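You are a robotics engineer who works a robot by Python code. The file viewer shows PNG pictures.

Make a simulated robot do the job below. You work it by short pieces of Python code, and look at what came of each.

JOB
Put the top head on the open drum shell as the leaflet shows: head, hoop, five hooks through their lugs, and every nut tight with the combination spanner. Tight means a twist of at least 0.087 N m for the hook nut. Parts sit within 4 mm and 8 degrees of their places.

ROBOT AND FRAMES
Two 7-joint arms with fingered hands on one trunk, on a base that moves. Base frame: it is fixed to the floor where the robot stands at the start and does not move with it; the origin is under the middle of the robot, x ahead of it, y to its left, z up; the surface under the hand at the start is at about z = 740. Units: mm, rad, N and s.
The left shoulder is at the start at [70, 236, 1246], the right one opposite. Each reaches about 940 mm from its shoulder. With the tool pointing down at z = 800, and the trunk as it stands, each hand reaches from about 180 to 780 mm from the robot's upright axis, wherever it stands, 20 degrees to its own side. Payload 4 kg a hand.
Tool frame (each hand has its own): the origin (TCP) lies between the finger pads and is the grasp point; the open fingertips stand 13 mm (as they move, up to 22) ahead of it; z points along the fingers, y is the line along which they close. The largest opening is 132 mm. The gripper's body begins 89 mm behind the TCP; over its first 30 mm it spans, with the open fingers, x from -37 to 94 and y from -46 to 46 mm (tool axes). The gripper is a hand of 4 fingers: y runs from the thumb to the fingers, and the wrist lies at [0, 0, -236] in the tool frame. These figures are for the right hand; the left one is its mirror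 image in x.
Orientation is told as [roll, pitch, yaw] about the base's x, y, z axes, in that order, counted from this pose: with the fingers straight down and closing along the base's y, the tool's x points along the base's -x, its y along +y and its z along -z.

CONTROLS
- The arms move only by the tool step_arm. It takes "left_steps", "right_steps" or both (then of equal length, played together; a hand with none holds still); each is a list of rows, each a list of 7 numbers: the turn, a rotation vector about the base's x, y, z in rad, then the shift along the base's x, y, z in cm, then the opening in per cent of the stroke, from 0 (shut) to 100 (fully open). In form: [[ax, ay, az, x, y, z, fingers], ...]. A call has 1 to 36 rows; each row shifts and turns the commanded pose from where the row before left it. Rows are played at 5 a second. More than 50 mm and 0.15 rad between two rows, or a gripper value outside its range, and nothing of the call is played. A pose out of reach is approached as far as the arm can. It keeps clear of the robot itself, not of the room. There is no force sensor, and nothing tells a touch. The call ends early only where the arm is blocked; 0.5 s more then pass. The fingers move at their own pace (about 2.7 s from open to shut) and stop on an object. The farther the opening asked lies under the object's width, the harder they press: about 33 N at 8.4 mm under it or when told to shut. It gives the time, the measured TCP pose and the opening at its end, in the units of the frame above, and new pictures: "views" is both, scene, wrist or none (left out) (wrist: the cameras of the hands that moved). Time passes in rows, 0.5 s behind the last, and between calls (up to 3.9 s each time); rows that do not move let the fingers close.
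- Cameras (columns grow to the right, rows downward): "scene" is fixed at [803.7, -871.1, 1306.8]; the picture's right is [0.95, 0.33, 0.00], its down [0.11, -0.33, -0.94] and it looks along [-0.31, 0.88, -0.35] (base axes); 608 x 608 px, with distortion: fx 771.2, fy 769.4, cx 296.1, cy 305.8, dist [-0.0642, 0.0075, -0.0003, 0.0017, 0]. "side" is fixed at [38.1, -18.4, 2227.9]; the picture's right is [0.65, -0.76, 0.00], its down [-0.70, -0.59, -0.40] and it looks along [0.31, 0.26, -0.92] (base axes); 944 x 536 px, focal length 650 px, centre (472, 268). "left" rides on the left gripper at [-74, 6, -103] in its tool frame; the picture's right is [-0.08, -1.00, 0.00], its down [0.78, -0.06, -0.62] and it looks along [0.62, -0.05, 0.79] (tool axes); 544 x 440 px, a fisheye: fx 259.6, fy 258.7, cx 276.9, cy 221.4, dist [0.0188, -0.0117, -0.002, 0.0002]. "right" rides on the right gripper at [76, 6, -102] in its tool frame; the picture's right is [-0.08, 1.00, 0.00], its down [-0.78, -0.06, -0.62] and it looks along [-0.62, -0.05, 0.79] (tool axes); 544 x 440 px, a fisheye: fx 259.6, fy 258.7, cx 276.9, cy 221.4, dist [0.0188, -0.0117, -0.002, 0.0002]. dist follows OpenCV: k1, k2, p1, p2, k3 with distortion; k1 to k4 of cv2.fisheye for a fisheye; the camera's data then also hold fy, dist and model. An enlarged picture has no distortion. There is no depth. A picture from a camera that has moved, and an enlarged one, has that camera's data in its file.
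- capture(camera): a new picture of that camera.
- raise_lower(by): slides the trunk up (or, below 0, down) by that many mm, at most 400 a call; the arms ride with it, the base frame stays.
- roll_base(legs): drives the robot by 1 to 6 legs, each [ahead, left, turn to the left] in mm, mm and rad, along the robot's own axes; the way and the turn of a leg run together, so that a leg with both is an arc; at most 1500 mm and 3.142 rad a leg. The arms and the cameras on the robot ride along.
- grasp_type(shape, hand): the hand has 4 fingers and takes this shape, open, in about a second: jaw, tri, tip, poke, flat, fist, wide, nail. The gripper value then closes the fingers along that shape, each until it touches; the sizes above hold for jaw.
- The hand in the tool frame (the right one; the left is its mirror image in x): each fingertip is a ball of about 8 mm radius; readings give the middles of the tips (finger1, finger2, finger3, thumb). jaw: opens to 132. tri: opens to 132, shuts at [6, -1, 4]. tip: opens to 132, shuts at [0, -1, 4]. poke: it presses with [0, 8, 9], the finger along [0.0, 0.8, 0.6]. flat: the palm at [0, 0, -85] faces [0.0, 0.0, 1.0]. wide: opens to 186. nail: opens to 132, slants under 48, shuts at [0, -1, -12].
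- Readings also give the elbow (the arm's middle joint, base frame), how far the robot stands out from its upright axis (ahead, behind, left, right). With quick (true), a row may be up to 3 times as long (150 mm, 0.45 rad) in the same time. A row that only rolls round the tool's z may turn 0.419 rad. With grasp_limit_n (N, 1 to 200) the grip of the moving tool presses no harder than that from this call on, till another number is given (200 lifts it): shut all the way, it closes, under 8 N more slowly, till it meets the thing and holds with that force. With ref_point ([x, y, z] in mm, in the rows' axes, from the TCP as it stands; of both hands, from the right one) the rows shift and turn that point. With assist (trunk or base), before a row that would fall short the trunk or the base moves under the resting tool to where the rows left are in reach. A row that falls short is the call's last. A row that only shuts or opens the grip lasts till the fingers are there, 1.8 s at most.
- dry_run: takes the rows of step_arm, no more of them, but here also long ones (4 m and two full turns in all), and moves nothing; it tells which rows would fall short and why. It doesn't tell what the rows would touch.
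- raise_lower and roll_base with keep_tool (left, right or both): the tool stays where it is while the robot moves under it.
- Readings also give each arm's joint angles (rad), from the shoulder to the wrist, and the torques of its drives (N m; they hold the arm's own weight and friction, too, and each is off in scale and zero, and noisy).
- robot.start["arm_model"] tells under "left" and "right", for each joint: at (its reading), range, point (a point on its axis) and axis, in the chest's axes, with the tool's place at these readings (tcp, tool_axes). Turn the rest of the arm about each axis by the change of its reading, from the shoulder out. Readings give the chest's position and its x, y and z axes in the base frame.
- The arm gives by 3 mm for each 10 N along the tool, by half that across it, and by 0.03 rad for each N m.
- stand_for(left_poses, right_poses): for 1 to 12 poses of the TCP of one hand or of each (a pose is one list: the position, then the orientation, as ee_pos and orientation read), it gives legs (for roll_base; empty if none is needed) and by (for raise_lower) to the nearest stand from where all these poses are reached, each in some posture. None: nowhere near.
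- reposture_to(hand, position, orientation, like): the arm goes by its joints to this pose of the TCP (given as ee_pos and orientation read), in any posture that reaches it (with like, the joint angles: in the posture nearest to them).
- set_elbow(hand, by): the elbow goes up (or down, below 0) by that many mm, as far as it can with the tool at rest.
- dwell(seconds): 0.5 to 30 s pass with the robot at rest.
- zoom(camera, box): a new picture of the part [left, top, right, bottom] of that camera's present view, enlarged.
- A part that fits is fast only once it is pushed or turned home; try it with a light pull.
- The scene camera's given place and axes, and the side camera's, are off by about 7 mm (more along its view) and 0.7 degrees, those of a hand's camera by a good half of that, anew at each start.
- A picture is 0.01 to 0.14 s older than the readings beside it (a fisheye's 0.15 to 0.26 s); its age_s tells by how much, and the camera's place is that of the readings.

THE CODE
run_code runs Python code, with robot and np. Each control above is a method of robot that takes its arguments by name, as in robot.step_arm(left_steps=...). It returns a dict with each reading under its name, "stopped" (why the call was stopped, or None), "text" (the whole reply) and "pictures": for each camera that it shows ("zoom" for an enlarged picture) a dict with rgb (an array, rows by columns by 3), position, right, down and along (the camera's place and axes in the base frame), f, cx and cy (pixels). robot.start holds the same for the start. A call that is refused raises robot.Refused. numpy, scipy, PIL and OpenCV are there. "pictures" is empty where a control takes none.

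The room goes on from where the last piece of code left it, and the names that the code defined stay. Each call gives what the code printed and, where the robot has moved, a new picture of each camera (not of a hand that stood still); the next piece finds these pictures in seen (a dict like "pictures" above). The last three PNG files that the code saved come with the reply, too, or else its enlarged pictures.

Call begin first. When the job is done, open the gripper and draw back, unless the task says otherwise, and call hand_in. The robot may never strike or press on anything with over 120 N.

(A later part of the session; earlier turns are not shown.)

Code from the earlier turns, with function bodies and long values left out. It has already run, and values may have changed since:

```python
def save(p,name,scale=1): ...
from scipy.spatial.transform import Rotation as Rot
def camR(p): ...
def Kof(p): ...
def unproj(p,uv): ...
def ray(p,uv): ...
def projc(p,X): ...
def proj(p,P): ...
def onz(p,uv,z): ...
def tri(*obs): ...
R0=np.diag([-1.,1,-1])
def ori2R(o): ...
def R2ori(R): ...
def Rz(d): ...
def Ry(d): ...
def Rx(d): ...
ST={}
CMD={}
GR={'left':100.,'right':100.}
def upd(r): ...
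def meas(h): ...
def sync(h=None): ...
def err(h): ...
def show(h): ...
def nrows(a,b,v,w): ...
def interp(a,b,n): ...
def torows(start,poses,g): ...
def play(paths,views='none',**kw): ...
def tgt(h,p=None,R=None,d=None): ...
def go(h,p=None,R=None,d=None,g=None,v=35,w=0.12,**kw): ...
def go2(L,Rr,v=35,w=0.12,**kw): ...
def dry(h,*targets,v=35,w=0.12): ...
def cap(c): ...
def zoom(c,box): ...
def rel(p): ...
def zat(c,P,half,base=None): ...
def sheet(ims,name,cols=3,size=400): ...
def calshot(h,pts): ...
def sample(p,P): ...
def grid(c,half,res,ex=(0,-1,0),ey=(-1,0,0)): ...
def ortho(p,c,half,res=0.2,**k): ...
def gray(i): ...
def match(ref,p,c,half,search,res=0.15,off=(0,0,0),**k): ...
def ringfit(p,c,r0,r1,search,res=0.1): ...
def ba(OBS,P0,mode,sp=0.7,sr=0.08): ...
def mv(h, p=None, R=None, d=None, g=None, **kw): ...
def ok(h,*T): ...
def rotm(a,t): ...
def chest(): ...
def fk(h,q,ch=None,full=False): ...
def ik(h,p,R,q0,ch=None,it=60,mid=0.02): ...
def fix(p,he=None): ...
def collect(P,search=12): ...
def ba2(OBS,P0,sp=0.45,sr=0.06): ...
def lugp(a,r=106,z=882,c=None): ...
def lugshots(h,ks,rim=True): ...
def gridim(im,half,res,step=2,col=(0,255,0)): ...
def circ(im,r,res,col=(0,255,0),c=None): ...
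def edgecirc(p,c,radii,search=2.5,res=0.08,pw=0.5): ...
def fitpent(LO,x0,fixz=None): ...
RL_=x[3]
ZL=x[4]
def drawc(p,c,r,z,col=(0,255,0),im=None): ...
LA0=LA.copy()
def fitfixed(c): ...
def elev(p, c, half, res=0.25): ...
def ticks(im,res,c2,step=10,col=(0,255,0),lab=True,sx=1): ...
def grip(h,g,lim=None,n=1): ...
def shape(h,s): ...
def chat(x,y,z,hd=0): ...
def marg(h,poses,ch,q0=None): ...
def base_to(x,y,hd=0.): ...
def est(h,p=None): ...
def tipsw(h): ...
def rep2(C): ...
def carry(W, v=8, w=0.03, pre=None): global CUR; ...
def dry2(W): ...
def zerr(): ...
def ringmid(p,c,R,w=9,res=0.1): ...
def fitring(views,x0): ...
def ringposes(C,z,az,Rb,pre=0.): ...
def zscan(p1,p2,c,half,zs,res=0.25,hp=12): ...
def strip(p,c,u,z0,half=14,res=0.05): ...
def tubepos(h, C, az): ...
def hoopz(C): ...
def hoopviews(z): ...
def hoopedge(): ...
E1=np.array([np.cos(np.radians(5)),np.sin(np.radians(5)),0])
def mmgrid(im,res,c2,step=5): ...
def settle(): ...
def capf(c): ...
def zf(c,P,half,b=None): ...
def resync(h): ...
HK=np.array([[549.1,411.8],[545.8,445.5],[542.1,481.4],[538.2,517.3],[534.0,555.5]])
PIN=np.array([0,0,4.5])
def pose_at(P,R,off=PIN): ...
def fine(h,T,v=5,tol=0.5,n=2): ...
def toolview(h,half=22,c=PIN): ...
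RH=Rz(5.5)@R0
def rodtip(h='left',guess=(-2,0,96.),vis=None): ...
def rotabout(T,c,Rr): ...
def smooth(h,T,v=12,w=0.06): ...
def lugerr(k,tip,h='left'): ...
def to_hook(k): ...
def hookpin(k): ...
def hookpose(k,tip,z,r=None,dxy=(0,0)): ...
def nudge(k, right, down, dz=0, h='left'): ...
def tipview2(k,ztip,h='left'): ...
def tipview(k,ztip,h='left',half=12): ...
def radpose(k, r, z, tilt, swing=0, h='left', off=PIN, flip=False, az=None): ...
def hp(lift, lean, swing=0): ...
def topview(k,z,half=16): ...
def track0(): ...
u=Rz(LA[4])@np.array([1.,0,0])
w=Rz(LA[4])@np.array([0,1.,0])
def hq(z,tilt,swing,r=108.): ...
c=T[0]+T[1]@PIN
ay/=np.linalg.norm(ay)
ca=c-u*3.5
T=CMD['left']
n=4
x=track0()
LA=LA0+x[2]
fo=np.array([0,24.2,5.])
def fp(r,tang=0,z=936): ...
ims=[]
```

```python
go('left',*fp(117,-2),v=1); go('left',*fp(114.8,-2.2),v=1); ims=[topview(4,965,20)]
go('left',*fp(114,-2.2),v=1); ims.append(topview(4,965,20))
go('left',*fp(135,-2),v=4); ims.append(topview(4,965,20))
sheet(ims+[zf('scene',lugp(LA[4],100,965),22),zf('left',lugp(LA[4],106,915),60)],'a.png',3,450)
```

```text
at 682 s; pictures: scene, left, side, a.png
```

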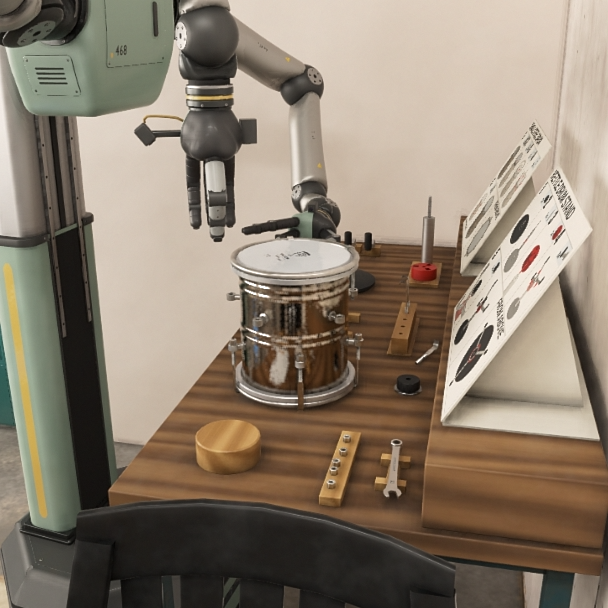

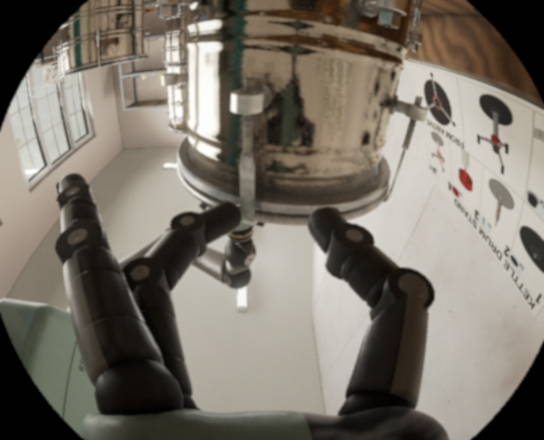

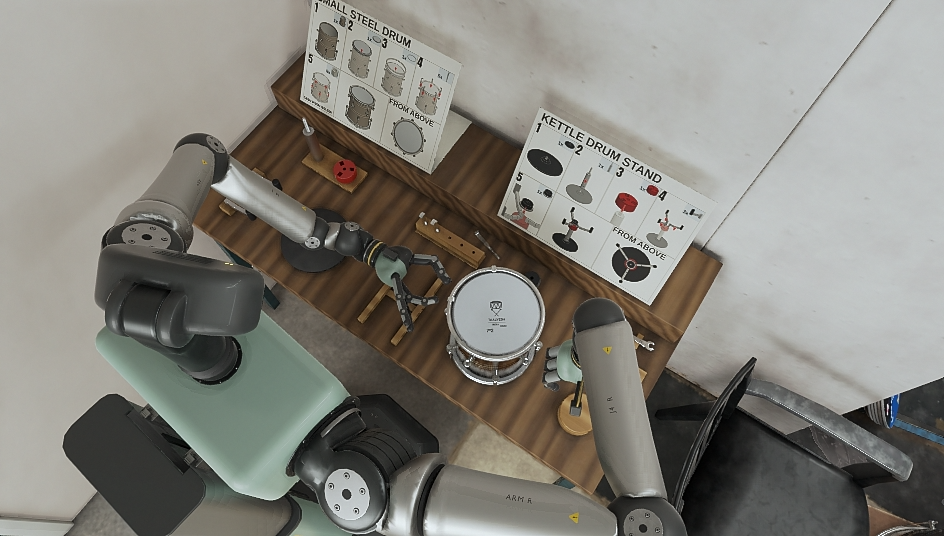

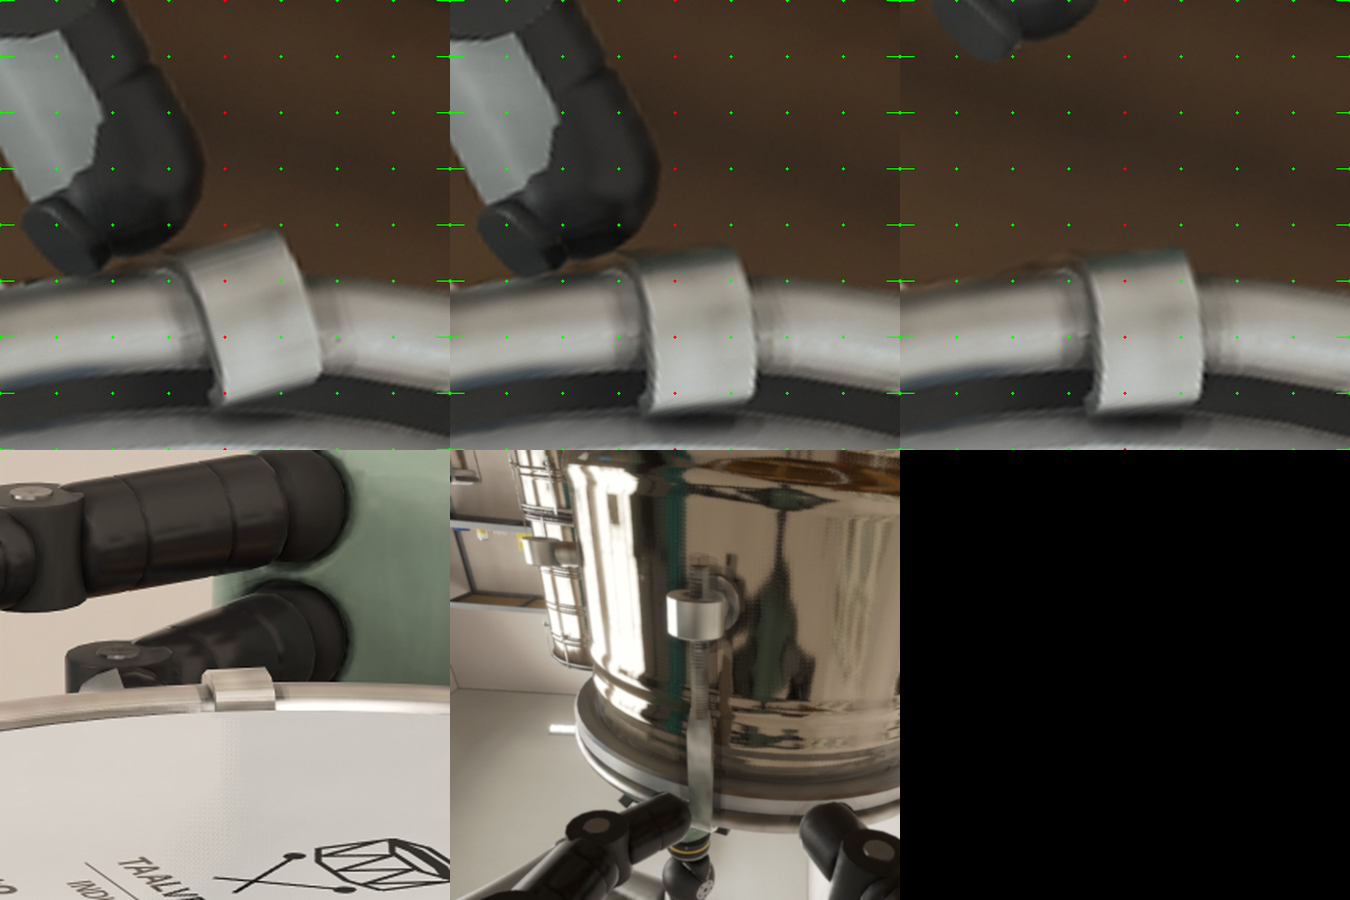

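```python
smooth('left',tgt('left',d=u*30+[0,0,60]),v=20); mv('left',[420,480,1030],Rz(60)@R0); grip('left',13,n=1)
RHn=RH@Rx(-2)
def hookpin(k): return np.array([*HK[k],833.3])+0.3*E1
def to_hook(k):
    P=hookpin(k)
    mv('left',[P[0],P[1],1000],RHn); grip('left',13,n=1)
    mv('left',*pose_at(P+[0,0,50],RHn)); resync('left')
    fine('left',pose_at(P+[0,0,17],RHn),v=10)
    v=zf('left',P,20); im=ortho(v,[*HK[k],838],(12,3),0.05,ex=RH[:,1],ey=RH[:,0]); s=im[...,2].astype(float).mean(0); m=s>(s.max()+s.min())/2; idx=np.where(m)[0]
    dy=((idx[0]+idx[-1])/2-240)*0.05; print('claw dy',dy,'width',(idx[-1]-idx[0])*0.05)
    if abs(dy)<6: P=P+dy*RH[:,1]
    go('left',*pose_at(P+[0,0,15],RHn)); print(fine('left',pose_at(P,RHn),v=4))
to_hook(3)
ims=[toolview('left',16)]
grip('left',4.6,lim=4,n=4); print(ST['left_grip_width'],ST['left_fingertips'][1::2]); ims.append(toolview('left',16))
go('left',d=[0,0,12],v=3); p0=CMD['left'][0].copy(); print(ST['left_grip_width'],ST['left_fingertips'][1::2]); ims.append(toolview('left',16))
for i in range(4):
    play({'left':[(p0+[0,0,14],RHn),(p0,RHn),(p0+[0,0,14],RHn),(p0,RHn)]}); print(ST['left_grip_width'],ST['left_fingertips'][1::2])
ims.append(toolview('left',16))
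sheet(ims,'a.png',4,380)
```

```text
claw dy 3.5500000000000003 width 9.0
[ 0.436 -0.747 -1.695]
6.7 [[-0.2, 8.0, 3.7], [0.5, -9.8, 1.9]]
6.7 [[-0.2, 8.0, 3.7], [0.5, -9.8, 1.9]]
6.7 [[-0.2, 8.0, 3.7], [0.5, -9.8, 1.9]]
6.7 [[-0.2, 8.0, 3.7], [0.5, -9.8, 1.9]]
6.7 [[-0.2, 8.0, 3.7], [0.5, -9.8, 1.9]]
6.7 [[-0.2, 8.0, 3.7], [0.5, -9.8, 1.9]]
at 712 s; pictures: scene, left, side, a.png
```

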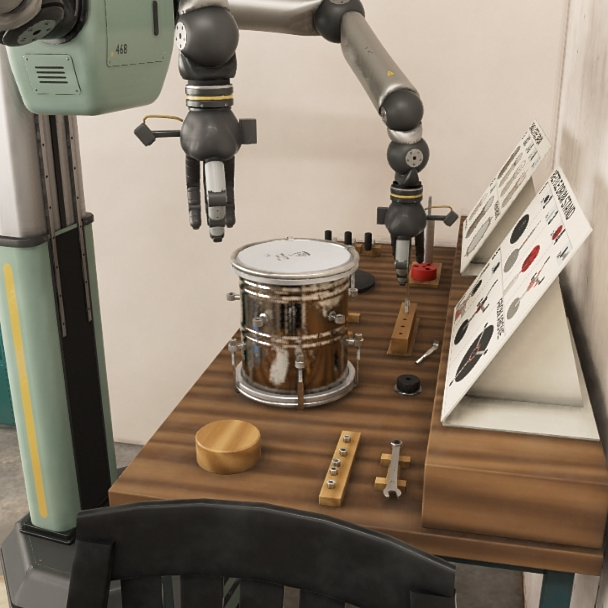

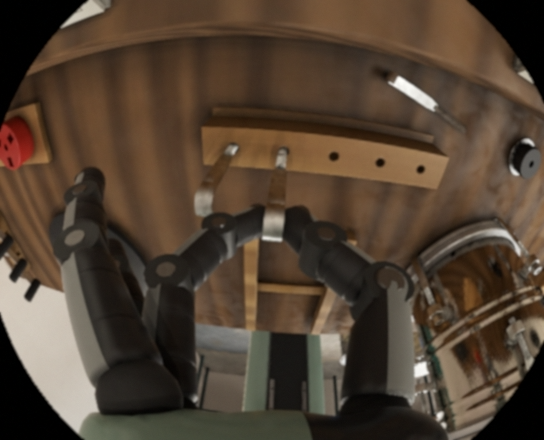

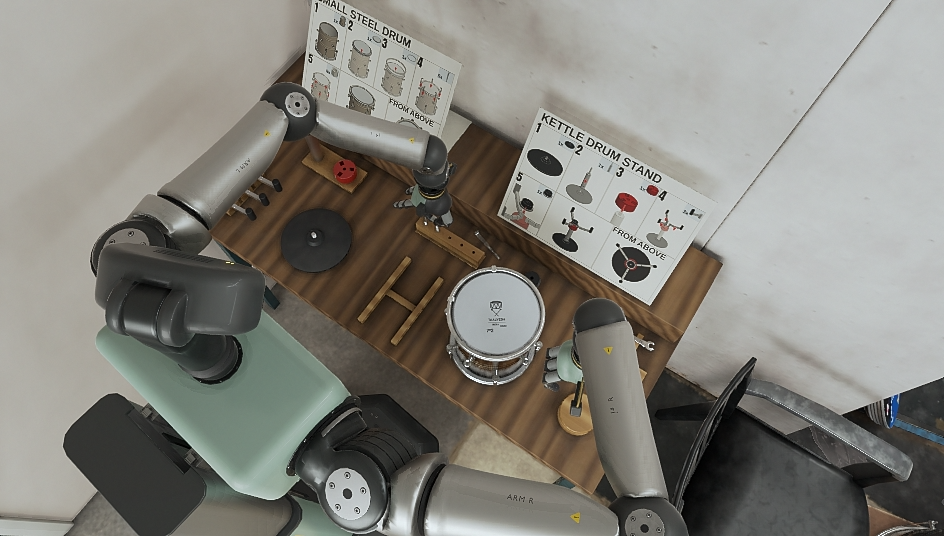

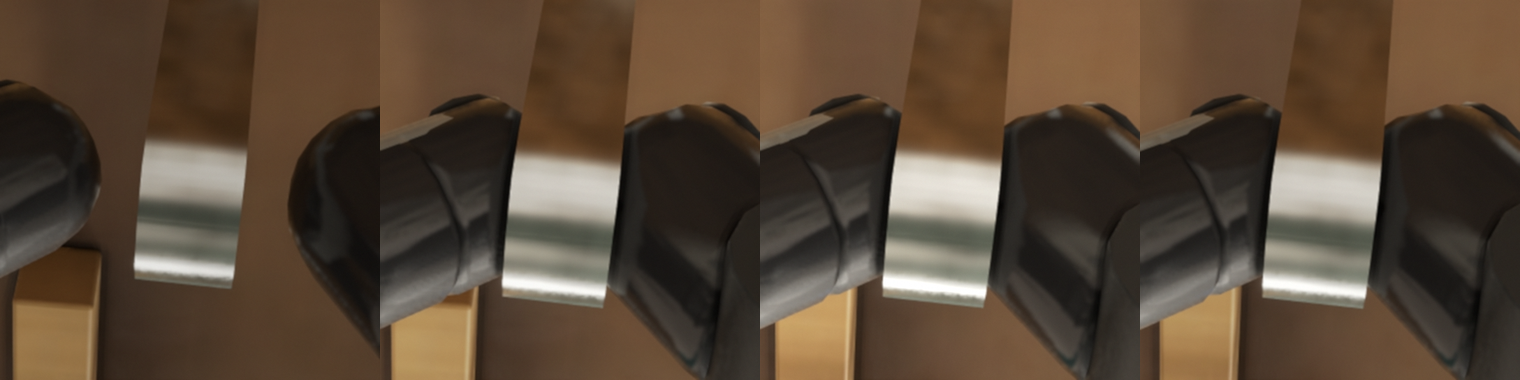

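```python
a=capf('scene'); b=capf('side'); c=capf('left')
save(a,'a.png',1.5); save(b,'b.png',1.3); save(c,'c.png',1.5)
print(ST['robot x, y, heading'],ST['left_grip_width'])
```

```text
[-55.5, 371.4, -0.009] 6.6
at 712 s; pictures: a.png, b.png, c.png
```

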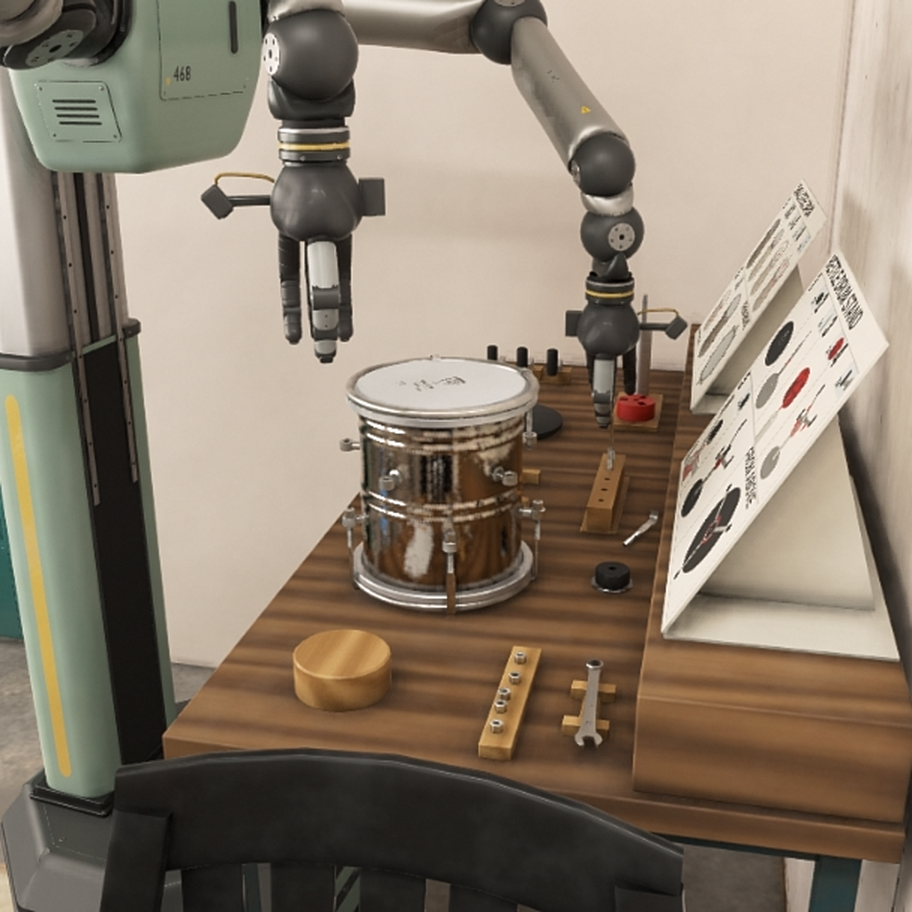

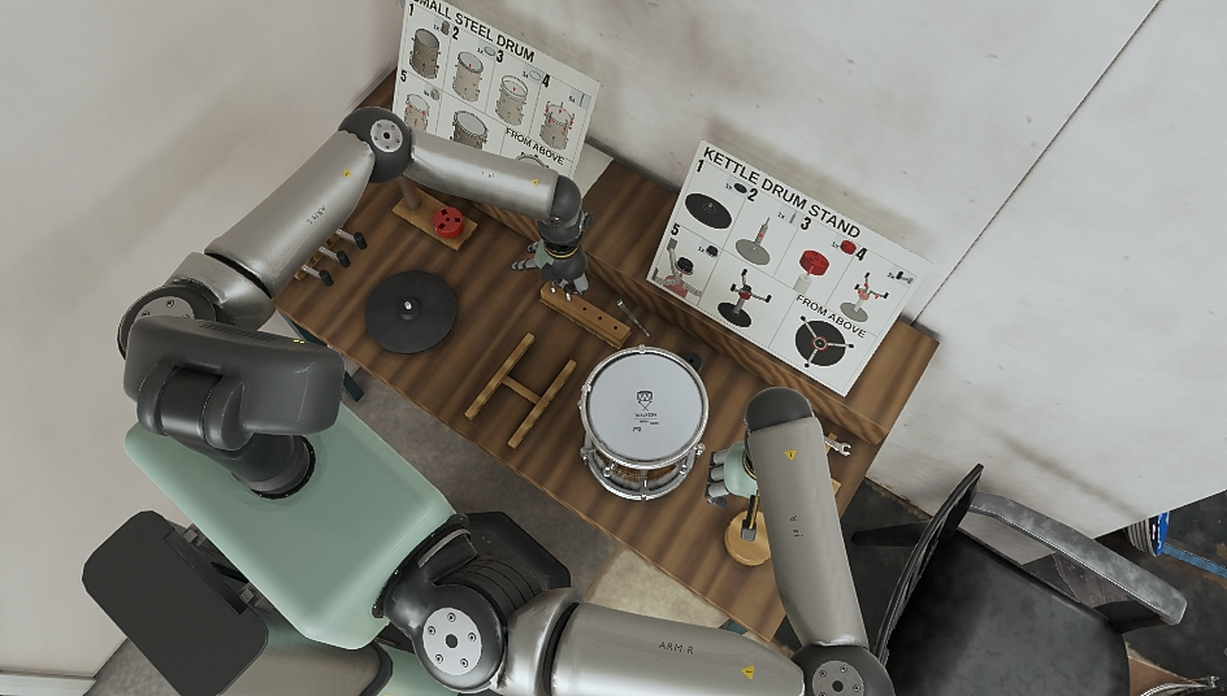

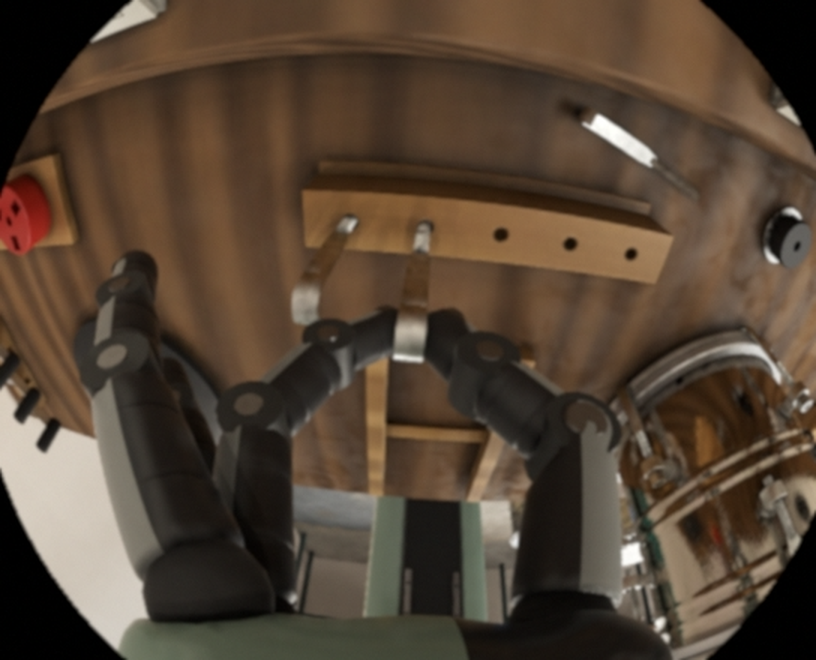

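```python
smooth('left',tgt('left',d=[0,0,30]),v=8)
settle(); t,R=est('left'); print(t,ST['left_grip_width'])
v=zf('scene',t+[0,0,-45],70)
im=ticks(elev(v,t+[0,0,-45],65,0.2),0.2,t[2]-45,5)
v2=toolview('left',25)
sheet([im,v2],'a.png',2,700)
```

```text
[538.56  519.556 879.152] 6.6
at 714 s; pictures: scene, left, side, a.png
```

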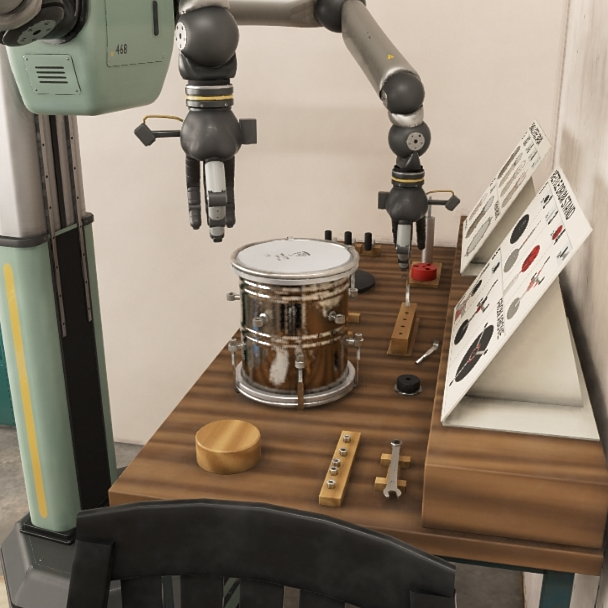

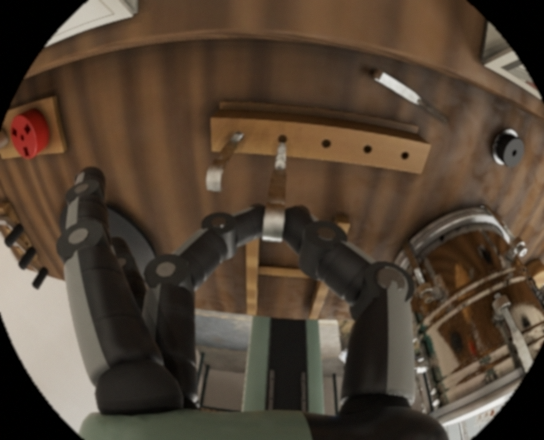

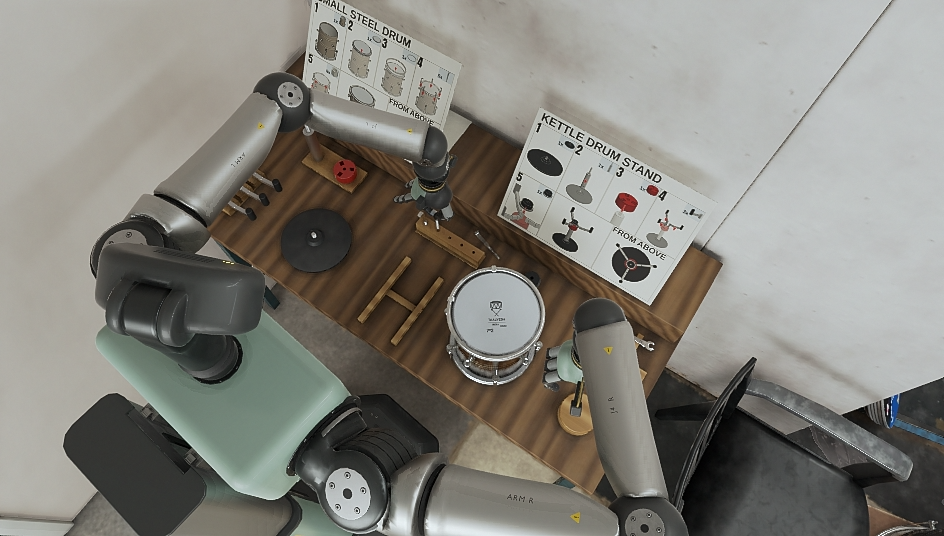

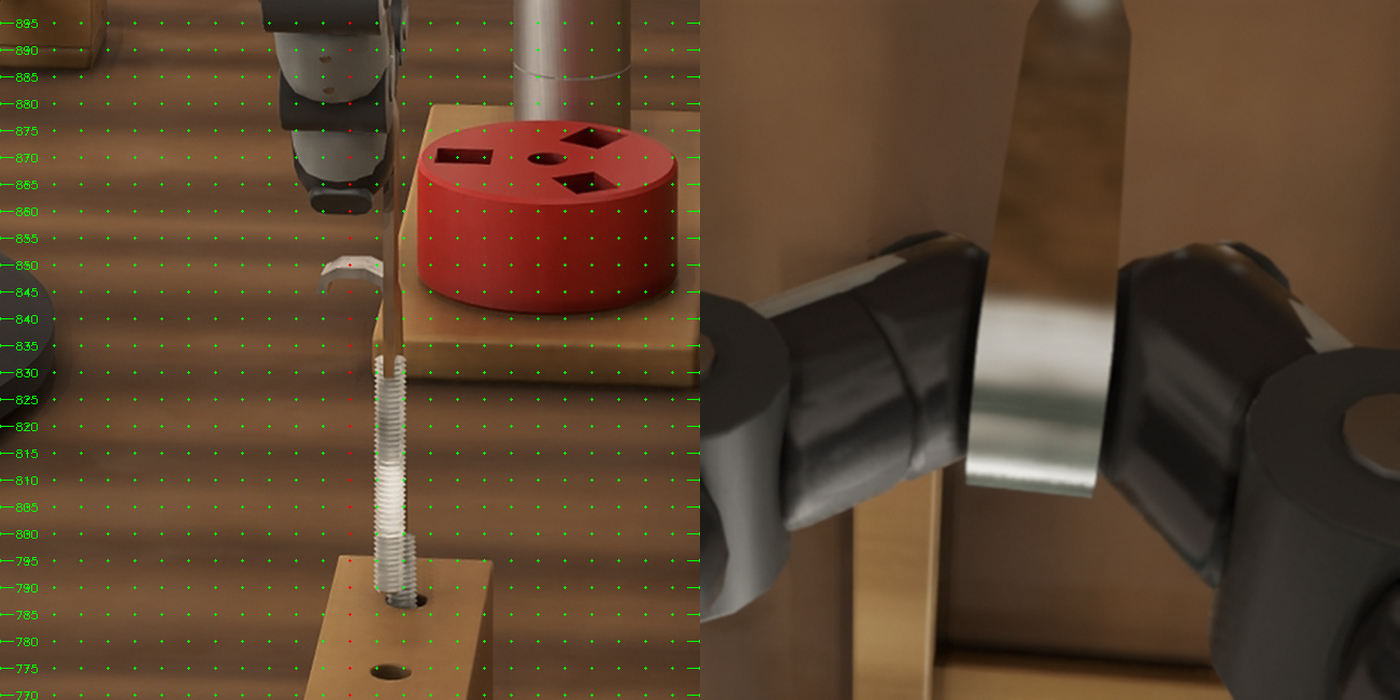

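```python
tip=np.array([-7.5,0,89.5])
t,im=rodtip('left',guess=tip); print(t)
T1=tgt('left',[538,519,1090]); T2=hookpose(0,t,1000,r=125); T3=hookpose(0,t,892)
Tm=(np.array([420,400,1095.]),Rz(90)@RHn)
print(ok('left',T1,Tm,T2,T3))
show('left'); show('right')
save(im,'a.png')
```

```text
[-5.95 -4.8  89.5 ]
True
left pos [539.  519.5 879.2] ori [2.177 0.    5.443] w 6.6 err [ 0.826 -1.203 -0.597] [ 0.176  0.017 -0.057] q [ 1.602  0.267 -2.213  1.274 -0.997  0.185 -1.984]
right pos [ 381.9   20.1 1062.3] ori [ 0.057  0.115 29.45 ] w 50.4 err [1.9 0.1 2.3] [-0.006  0.128  0.451] q [ 2.142  1.107 -2.199  2.089 -1.356  0.155  0.398]
at 714 s; pictures: scene, side, a.png
```

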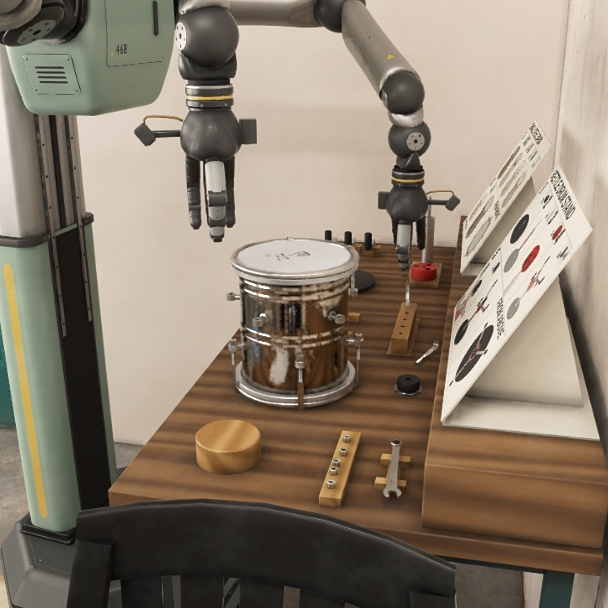

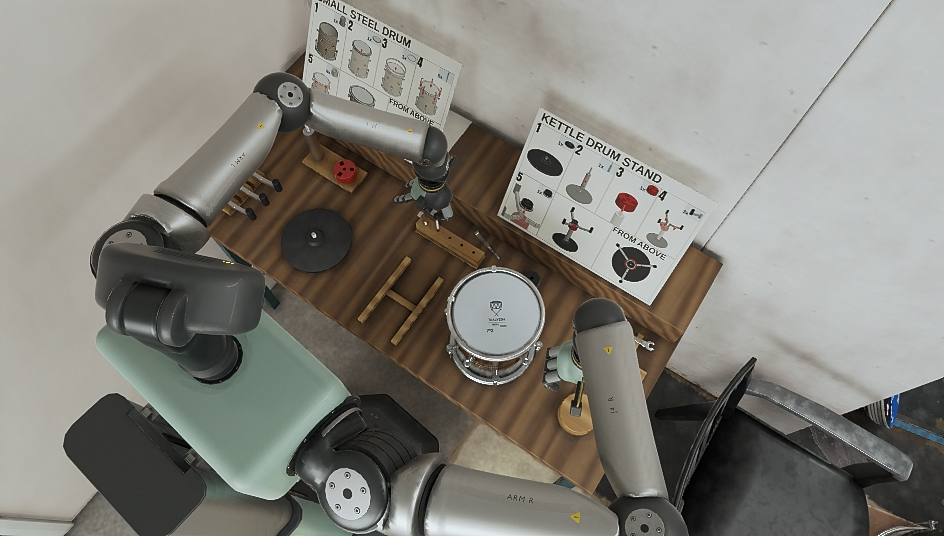

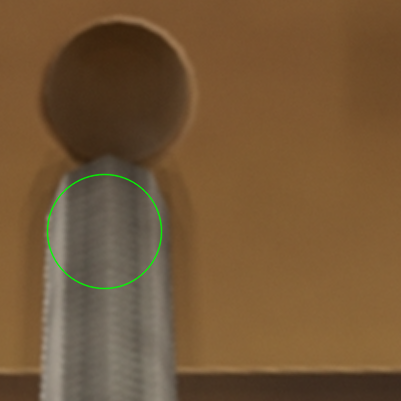

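```python
mv('right',[400,-10,1130])
tip=np.array([-6.8,-4.7,89.5])
smooth('left',T1,v=20); print(ST['left_grip_width'])
smooth('left',Tm,v=20,w=0.1); print(ST['left_grip_width'])
smooth('left',hookpose(0,tip,1000,r=112),v=20,w=0.1); print(ST['left_grip_width'])
smooth('left',hookpose(0,tip,915,r=110),v=12); print(ST['left_grip_width'])
t,im=rodtip('left',guess=tip); print(t)
L=lugp(LA[0],RL_,ZL); v=zf('scene',L+[0,0,50],75)
sheet([im,ticks(elev(v,L+[0,0,55],70,0.2),0.2,ZL+55,5)],'a.png',2,700); show('left')
```

```text
6.6
6.6
6.6
6.6
[-10.1    -5.708  89.5  ]
left pos [ 314.3  219.9 1002.9] ori [   2.12     0.172 -174.179] w 6.6 err [ 0.157 -0.095 -1.71 ] [-0.102 -0.183 -0.228] q [ 1.808 -0.232 -1.894  1.688 -1.138  0.164  2.035]
at 732 s; pictures: scene, right, left, side, a.png
```

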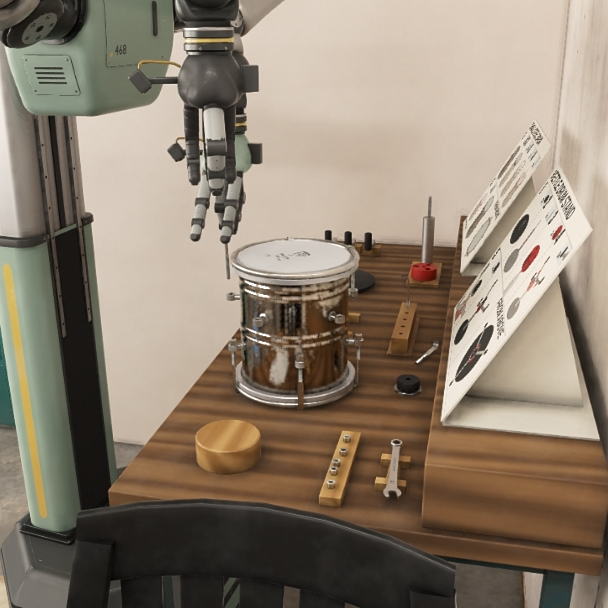

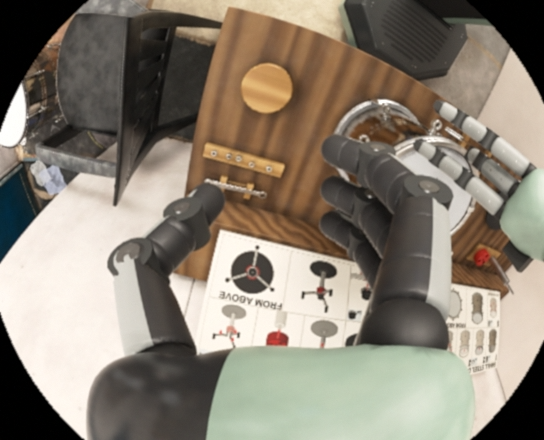

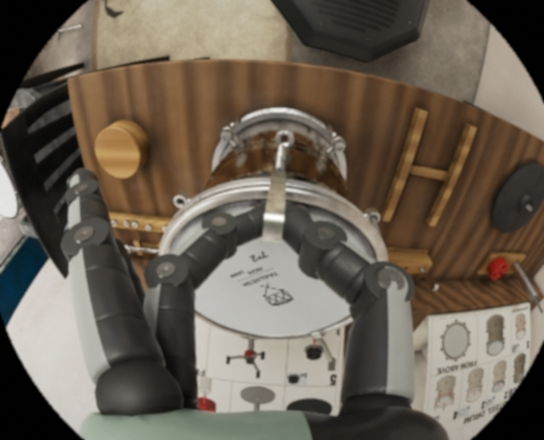

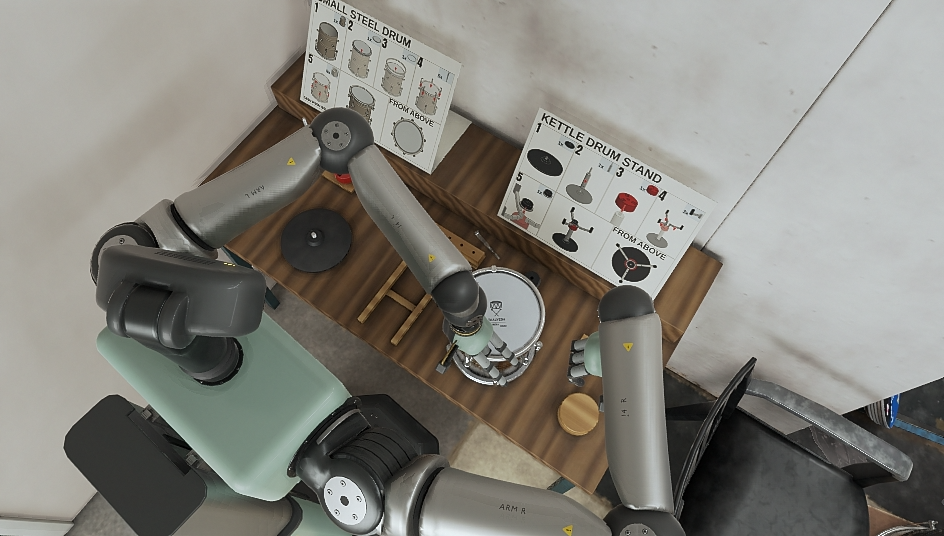

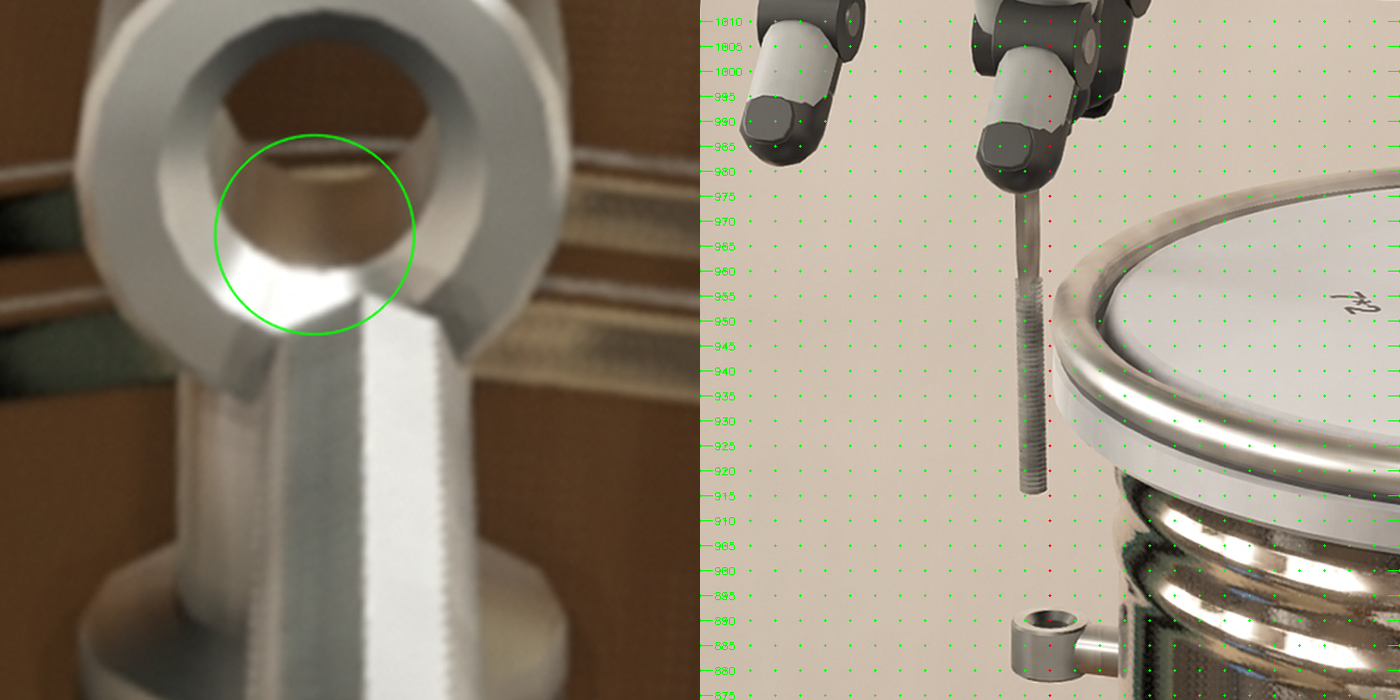

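```python
tip=np.array([-6.4,-4.3,87.8])
resync('left')
smooth('left',hookpose(0,tip,897,r=RL_+0.3),v=6); print(fine('left',hookpose(0,tip,895),v=2))
def both(k,ztip):
    im=tipview(k,ztip); L=lugp(LA[k],RL_,ZL); v=zf('scene',L+[0,0,5],20); v2=zf('scene',L+[0,0,85],30)
    sheet([im,ticks(elev(v,L+[0,0,5],16,0.08),0.08,ZL+5,2),ticks(elev(v2,L+[0,0,85],26,0.13),0.13,ZL+85,5)],'a.png',3,520); print(est('left')[0])
both(0,895)
```

```text
[-0.241  0.36   0.384]
lug-model [-0.4   0.08  0.  ] w 6.5 ball r,z 100.49881921799556 978.7828973482763
[316.748 220.999 983.28 ]
at 737 s; pictures: scene, left, side, a.png
```

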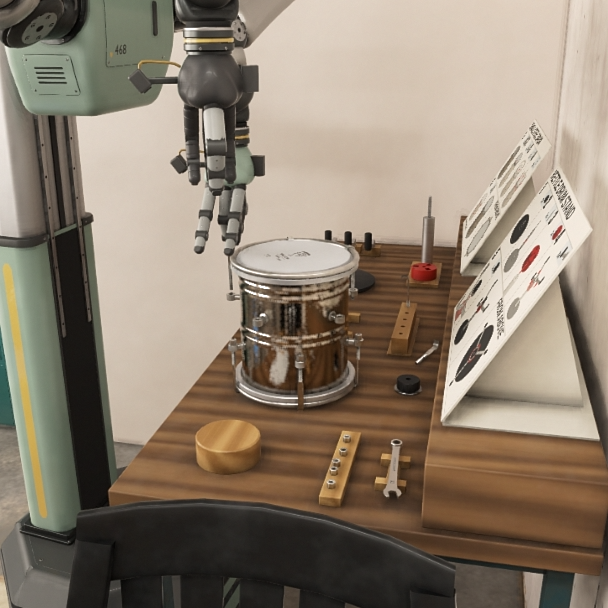

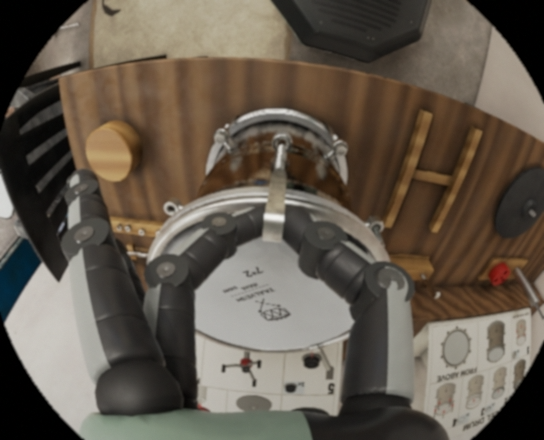

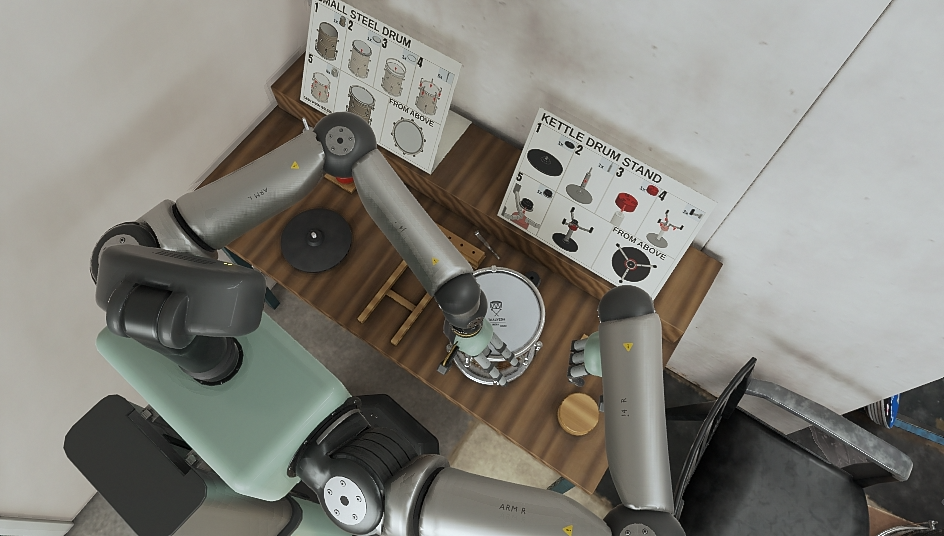

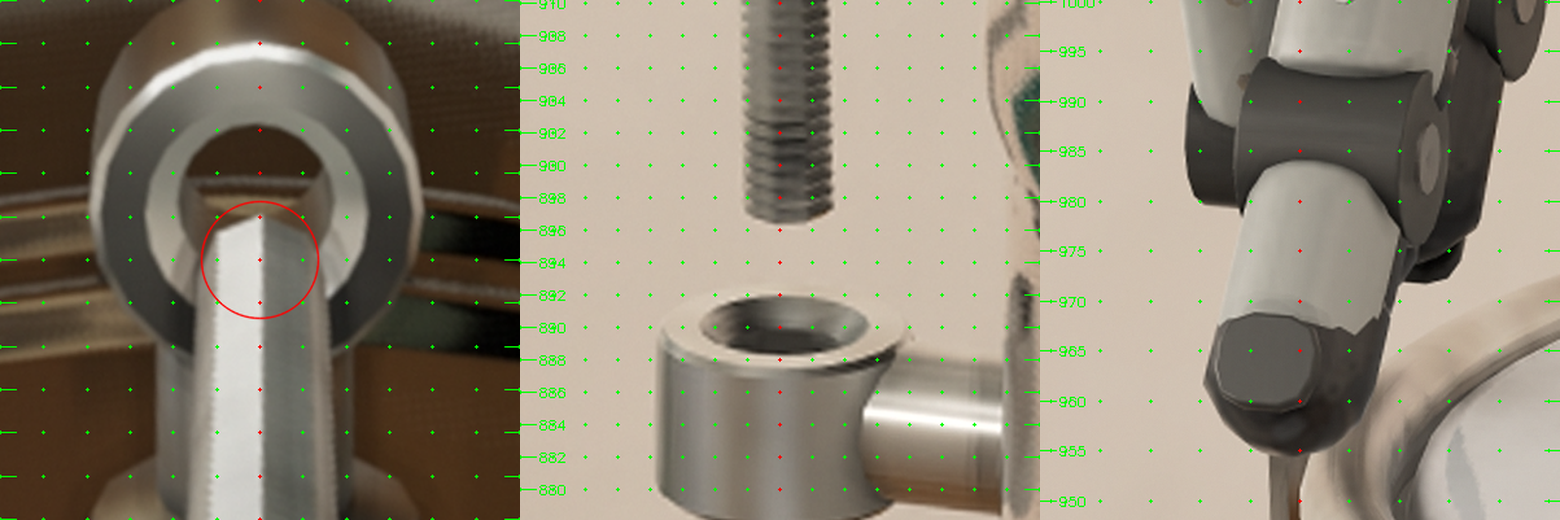

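```python
go('left',d=[-0.2,0,-2.6],v=1)
both(0,893.7)
```

```text
lug-model [-0.24  0.56  0.  ] w 6.5 ball r,z 100.74142166938628 975.9828973482763
[316.498 221.049 980.48 ]
at 739 s; pictures: scene, left, side, a.png
```

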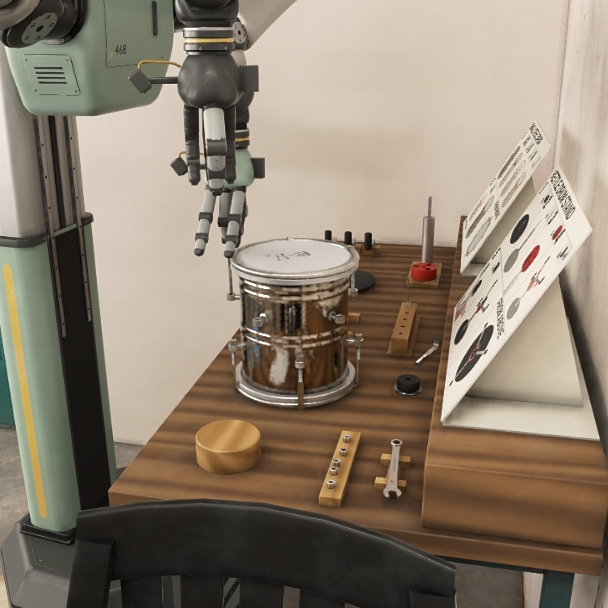

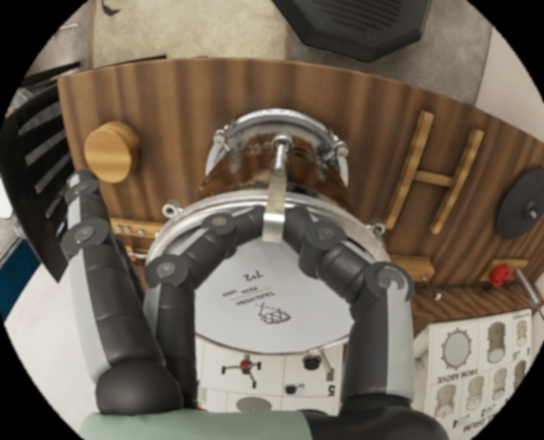

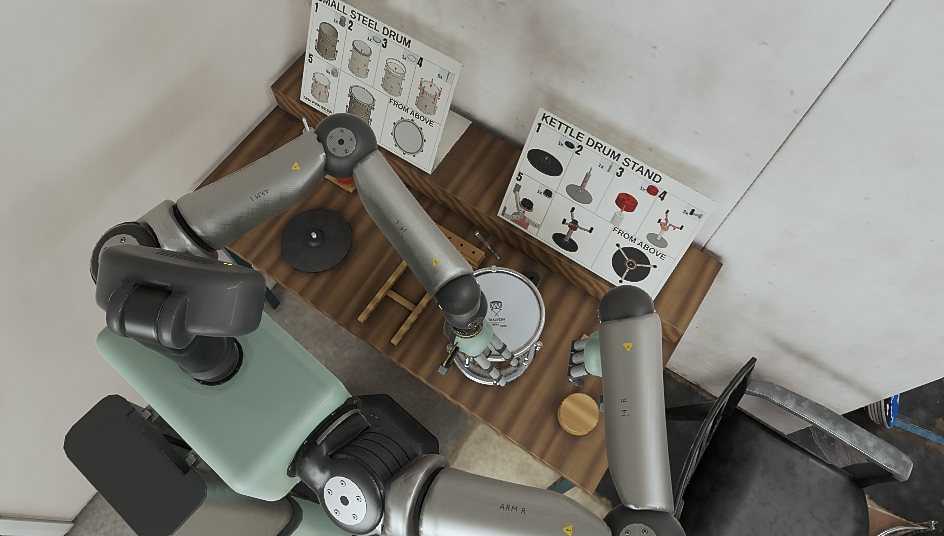

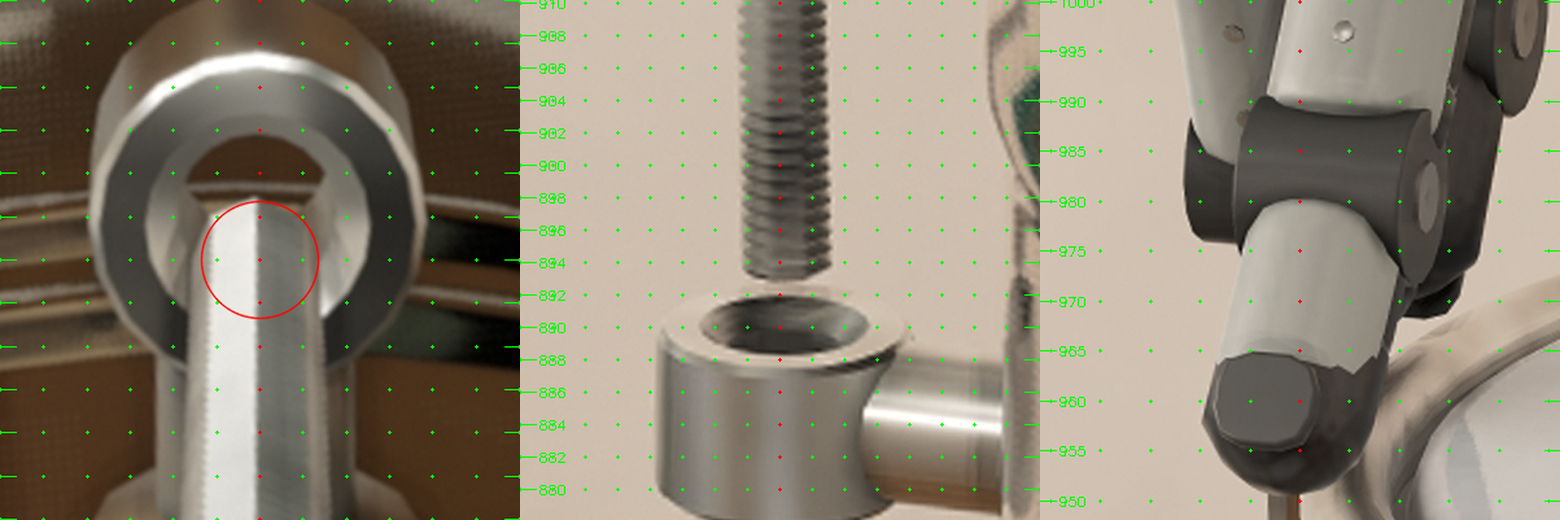

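```python
go('left',d=[0,0,-0.9],v=1); settle(); print(est('left')[0])
grip('left',8.6,n=2)
both(0,889)
```

```text
[317.248 220.199 979.93 ]
lug-model [ 1.6  -0.24  0.  ] w 11.8 ball r,z 100.09797672540176 975.5328973482763
[317.248 220.199 980.03 ]
at 742 s; pictures: scene, left, side, a.png
```

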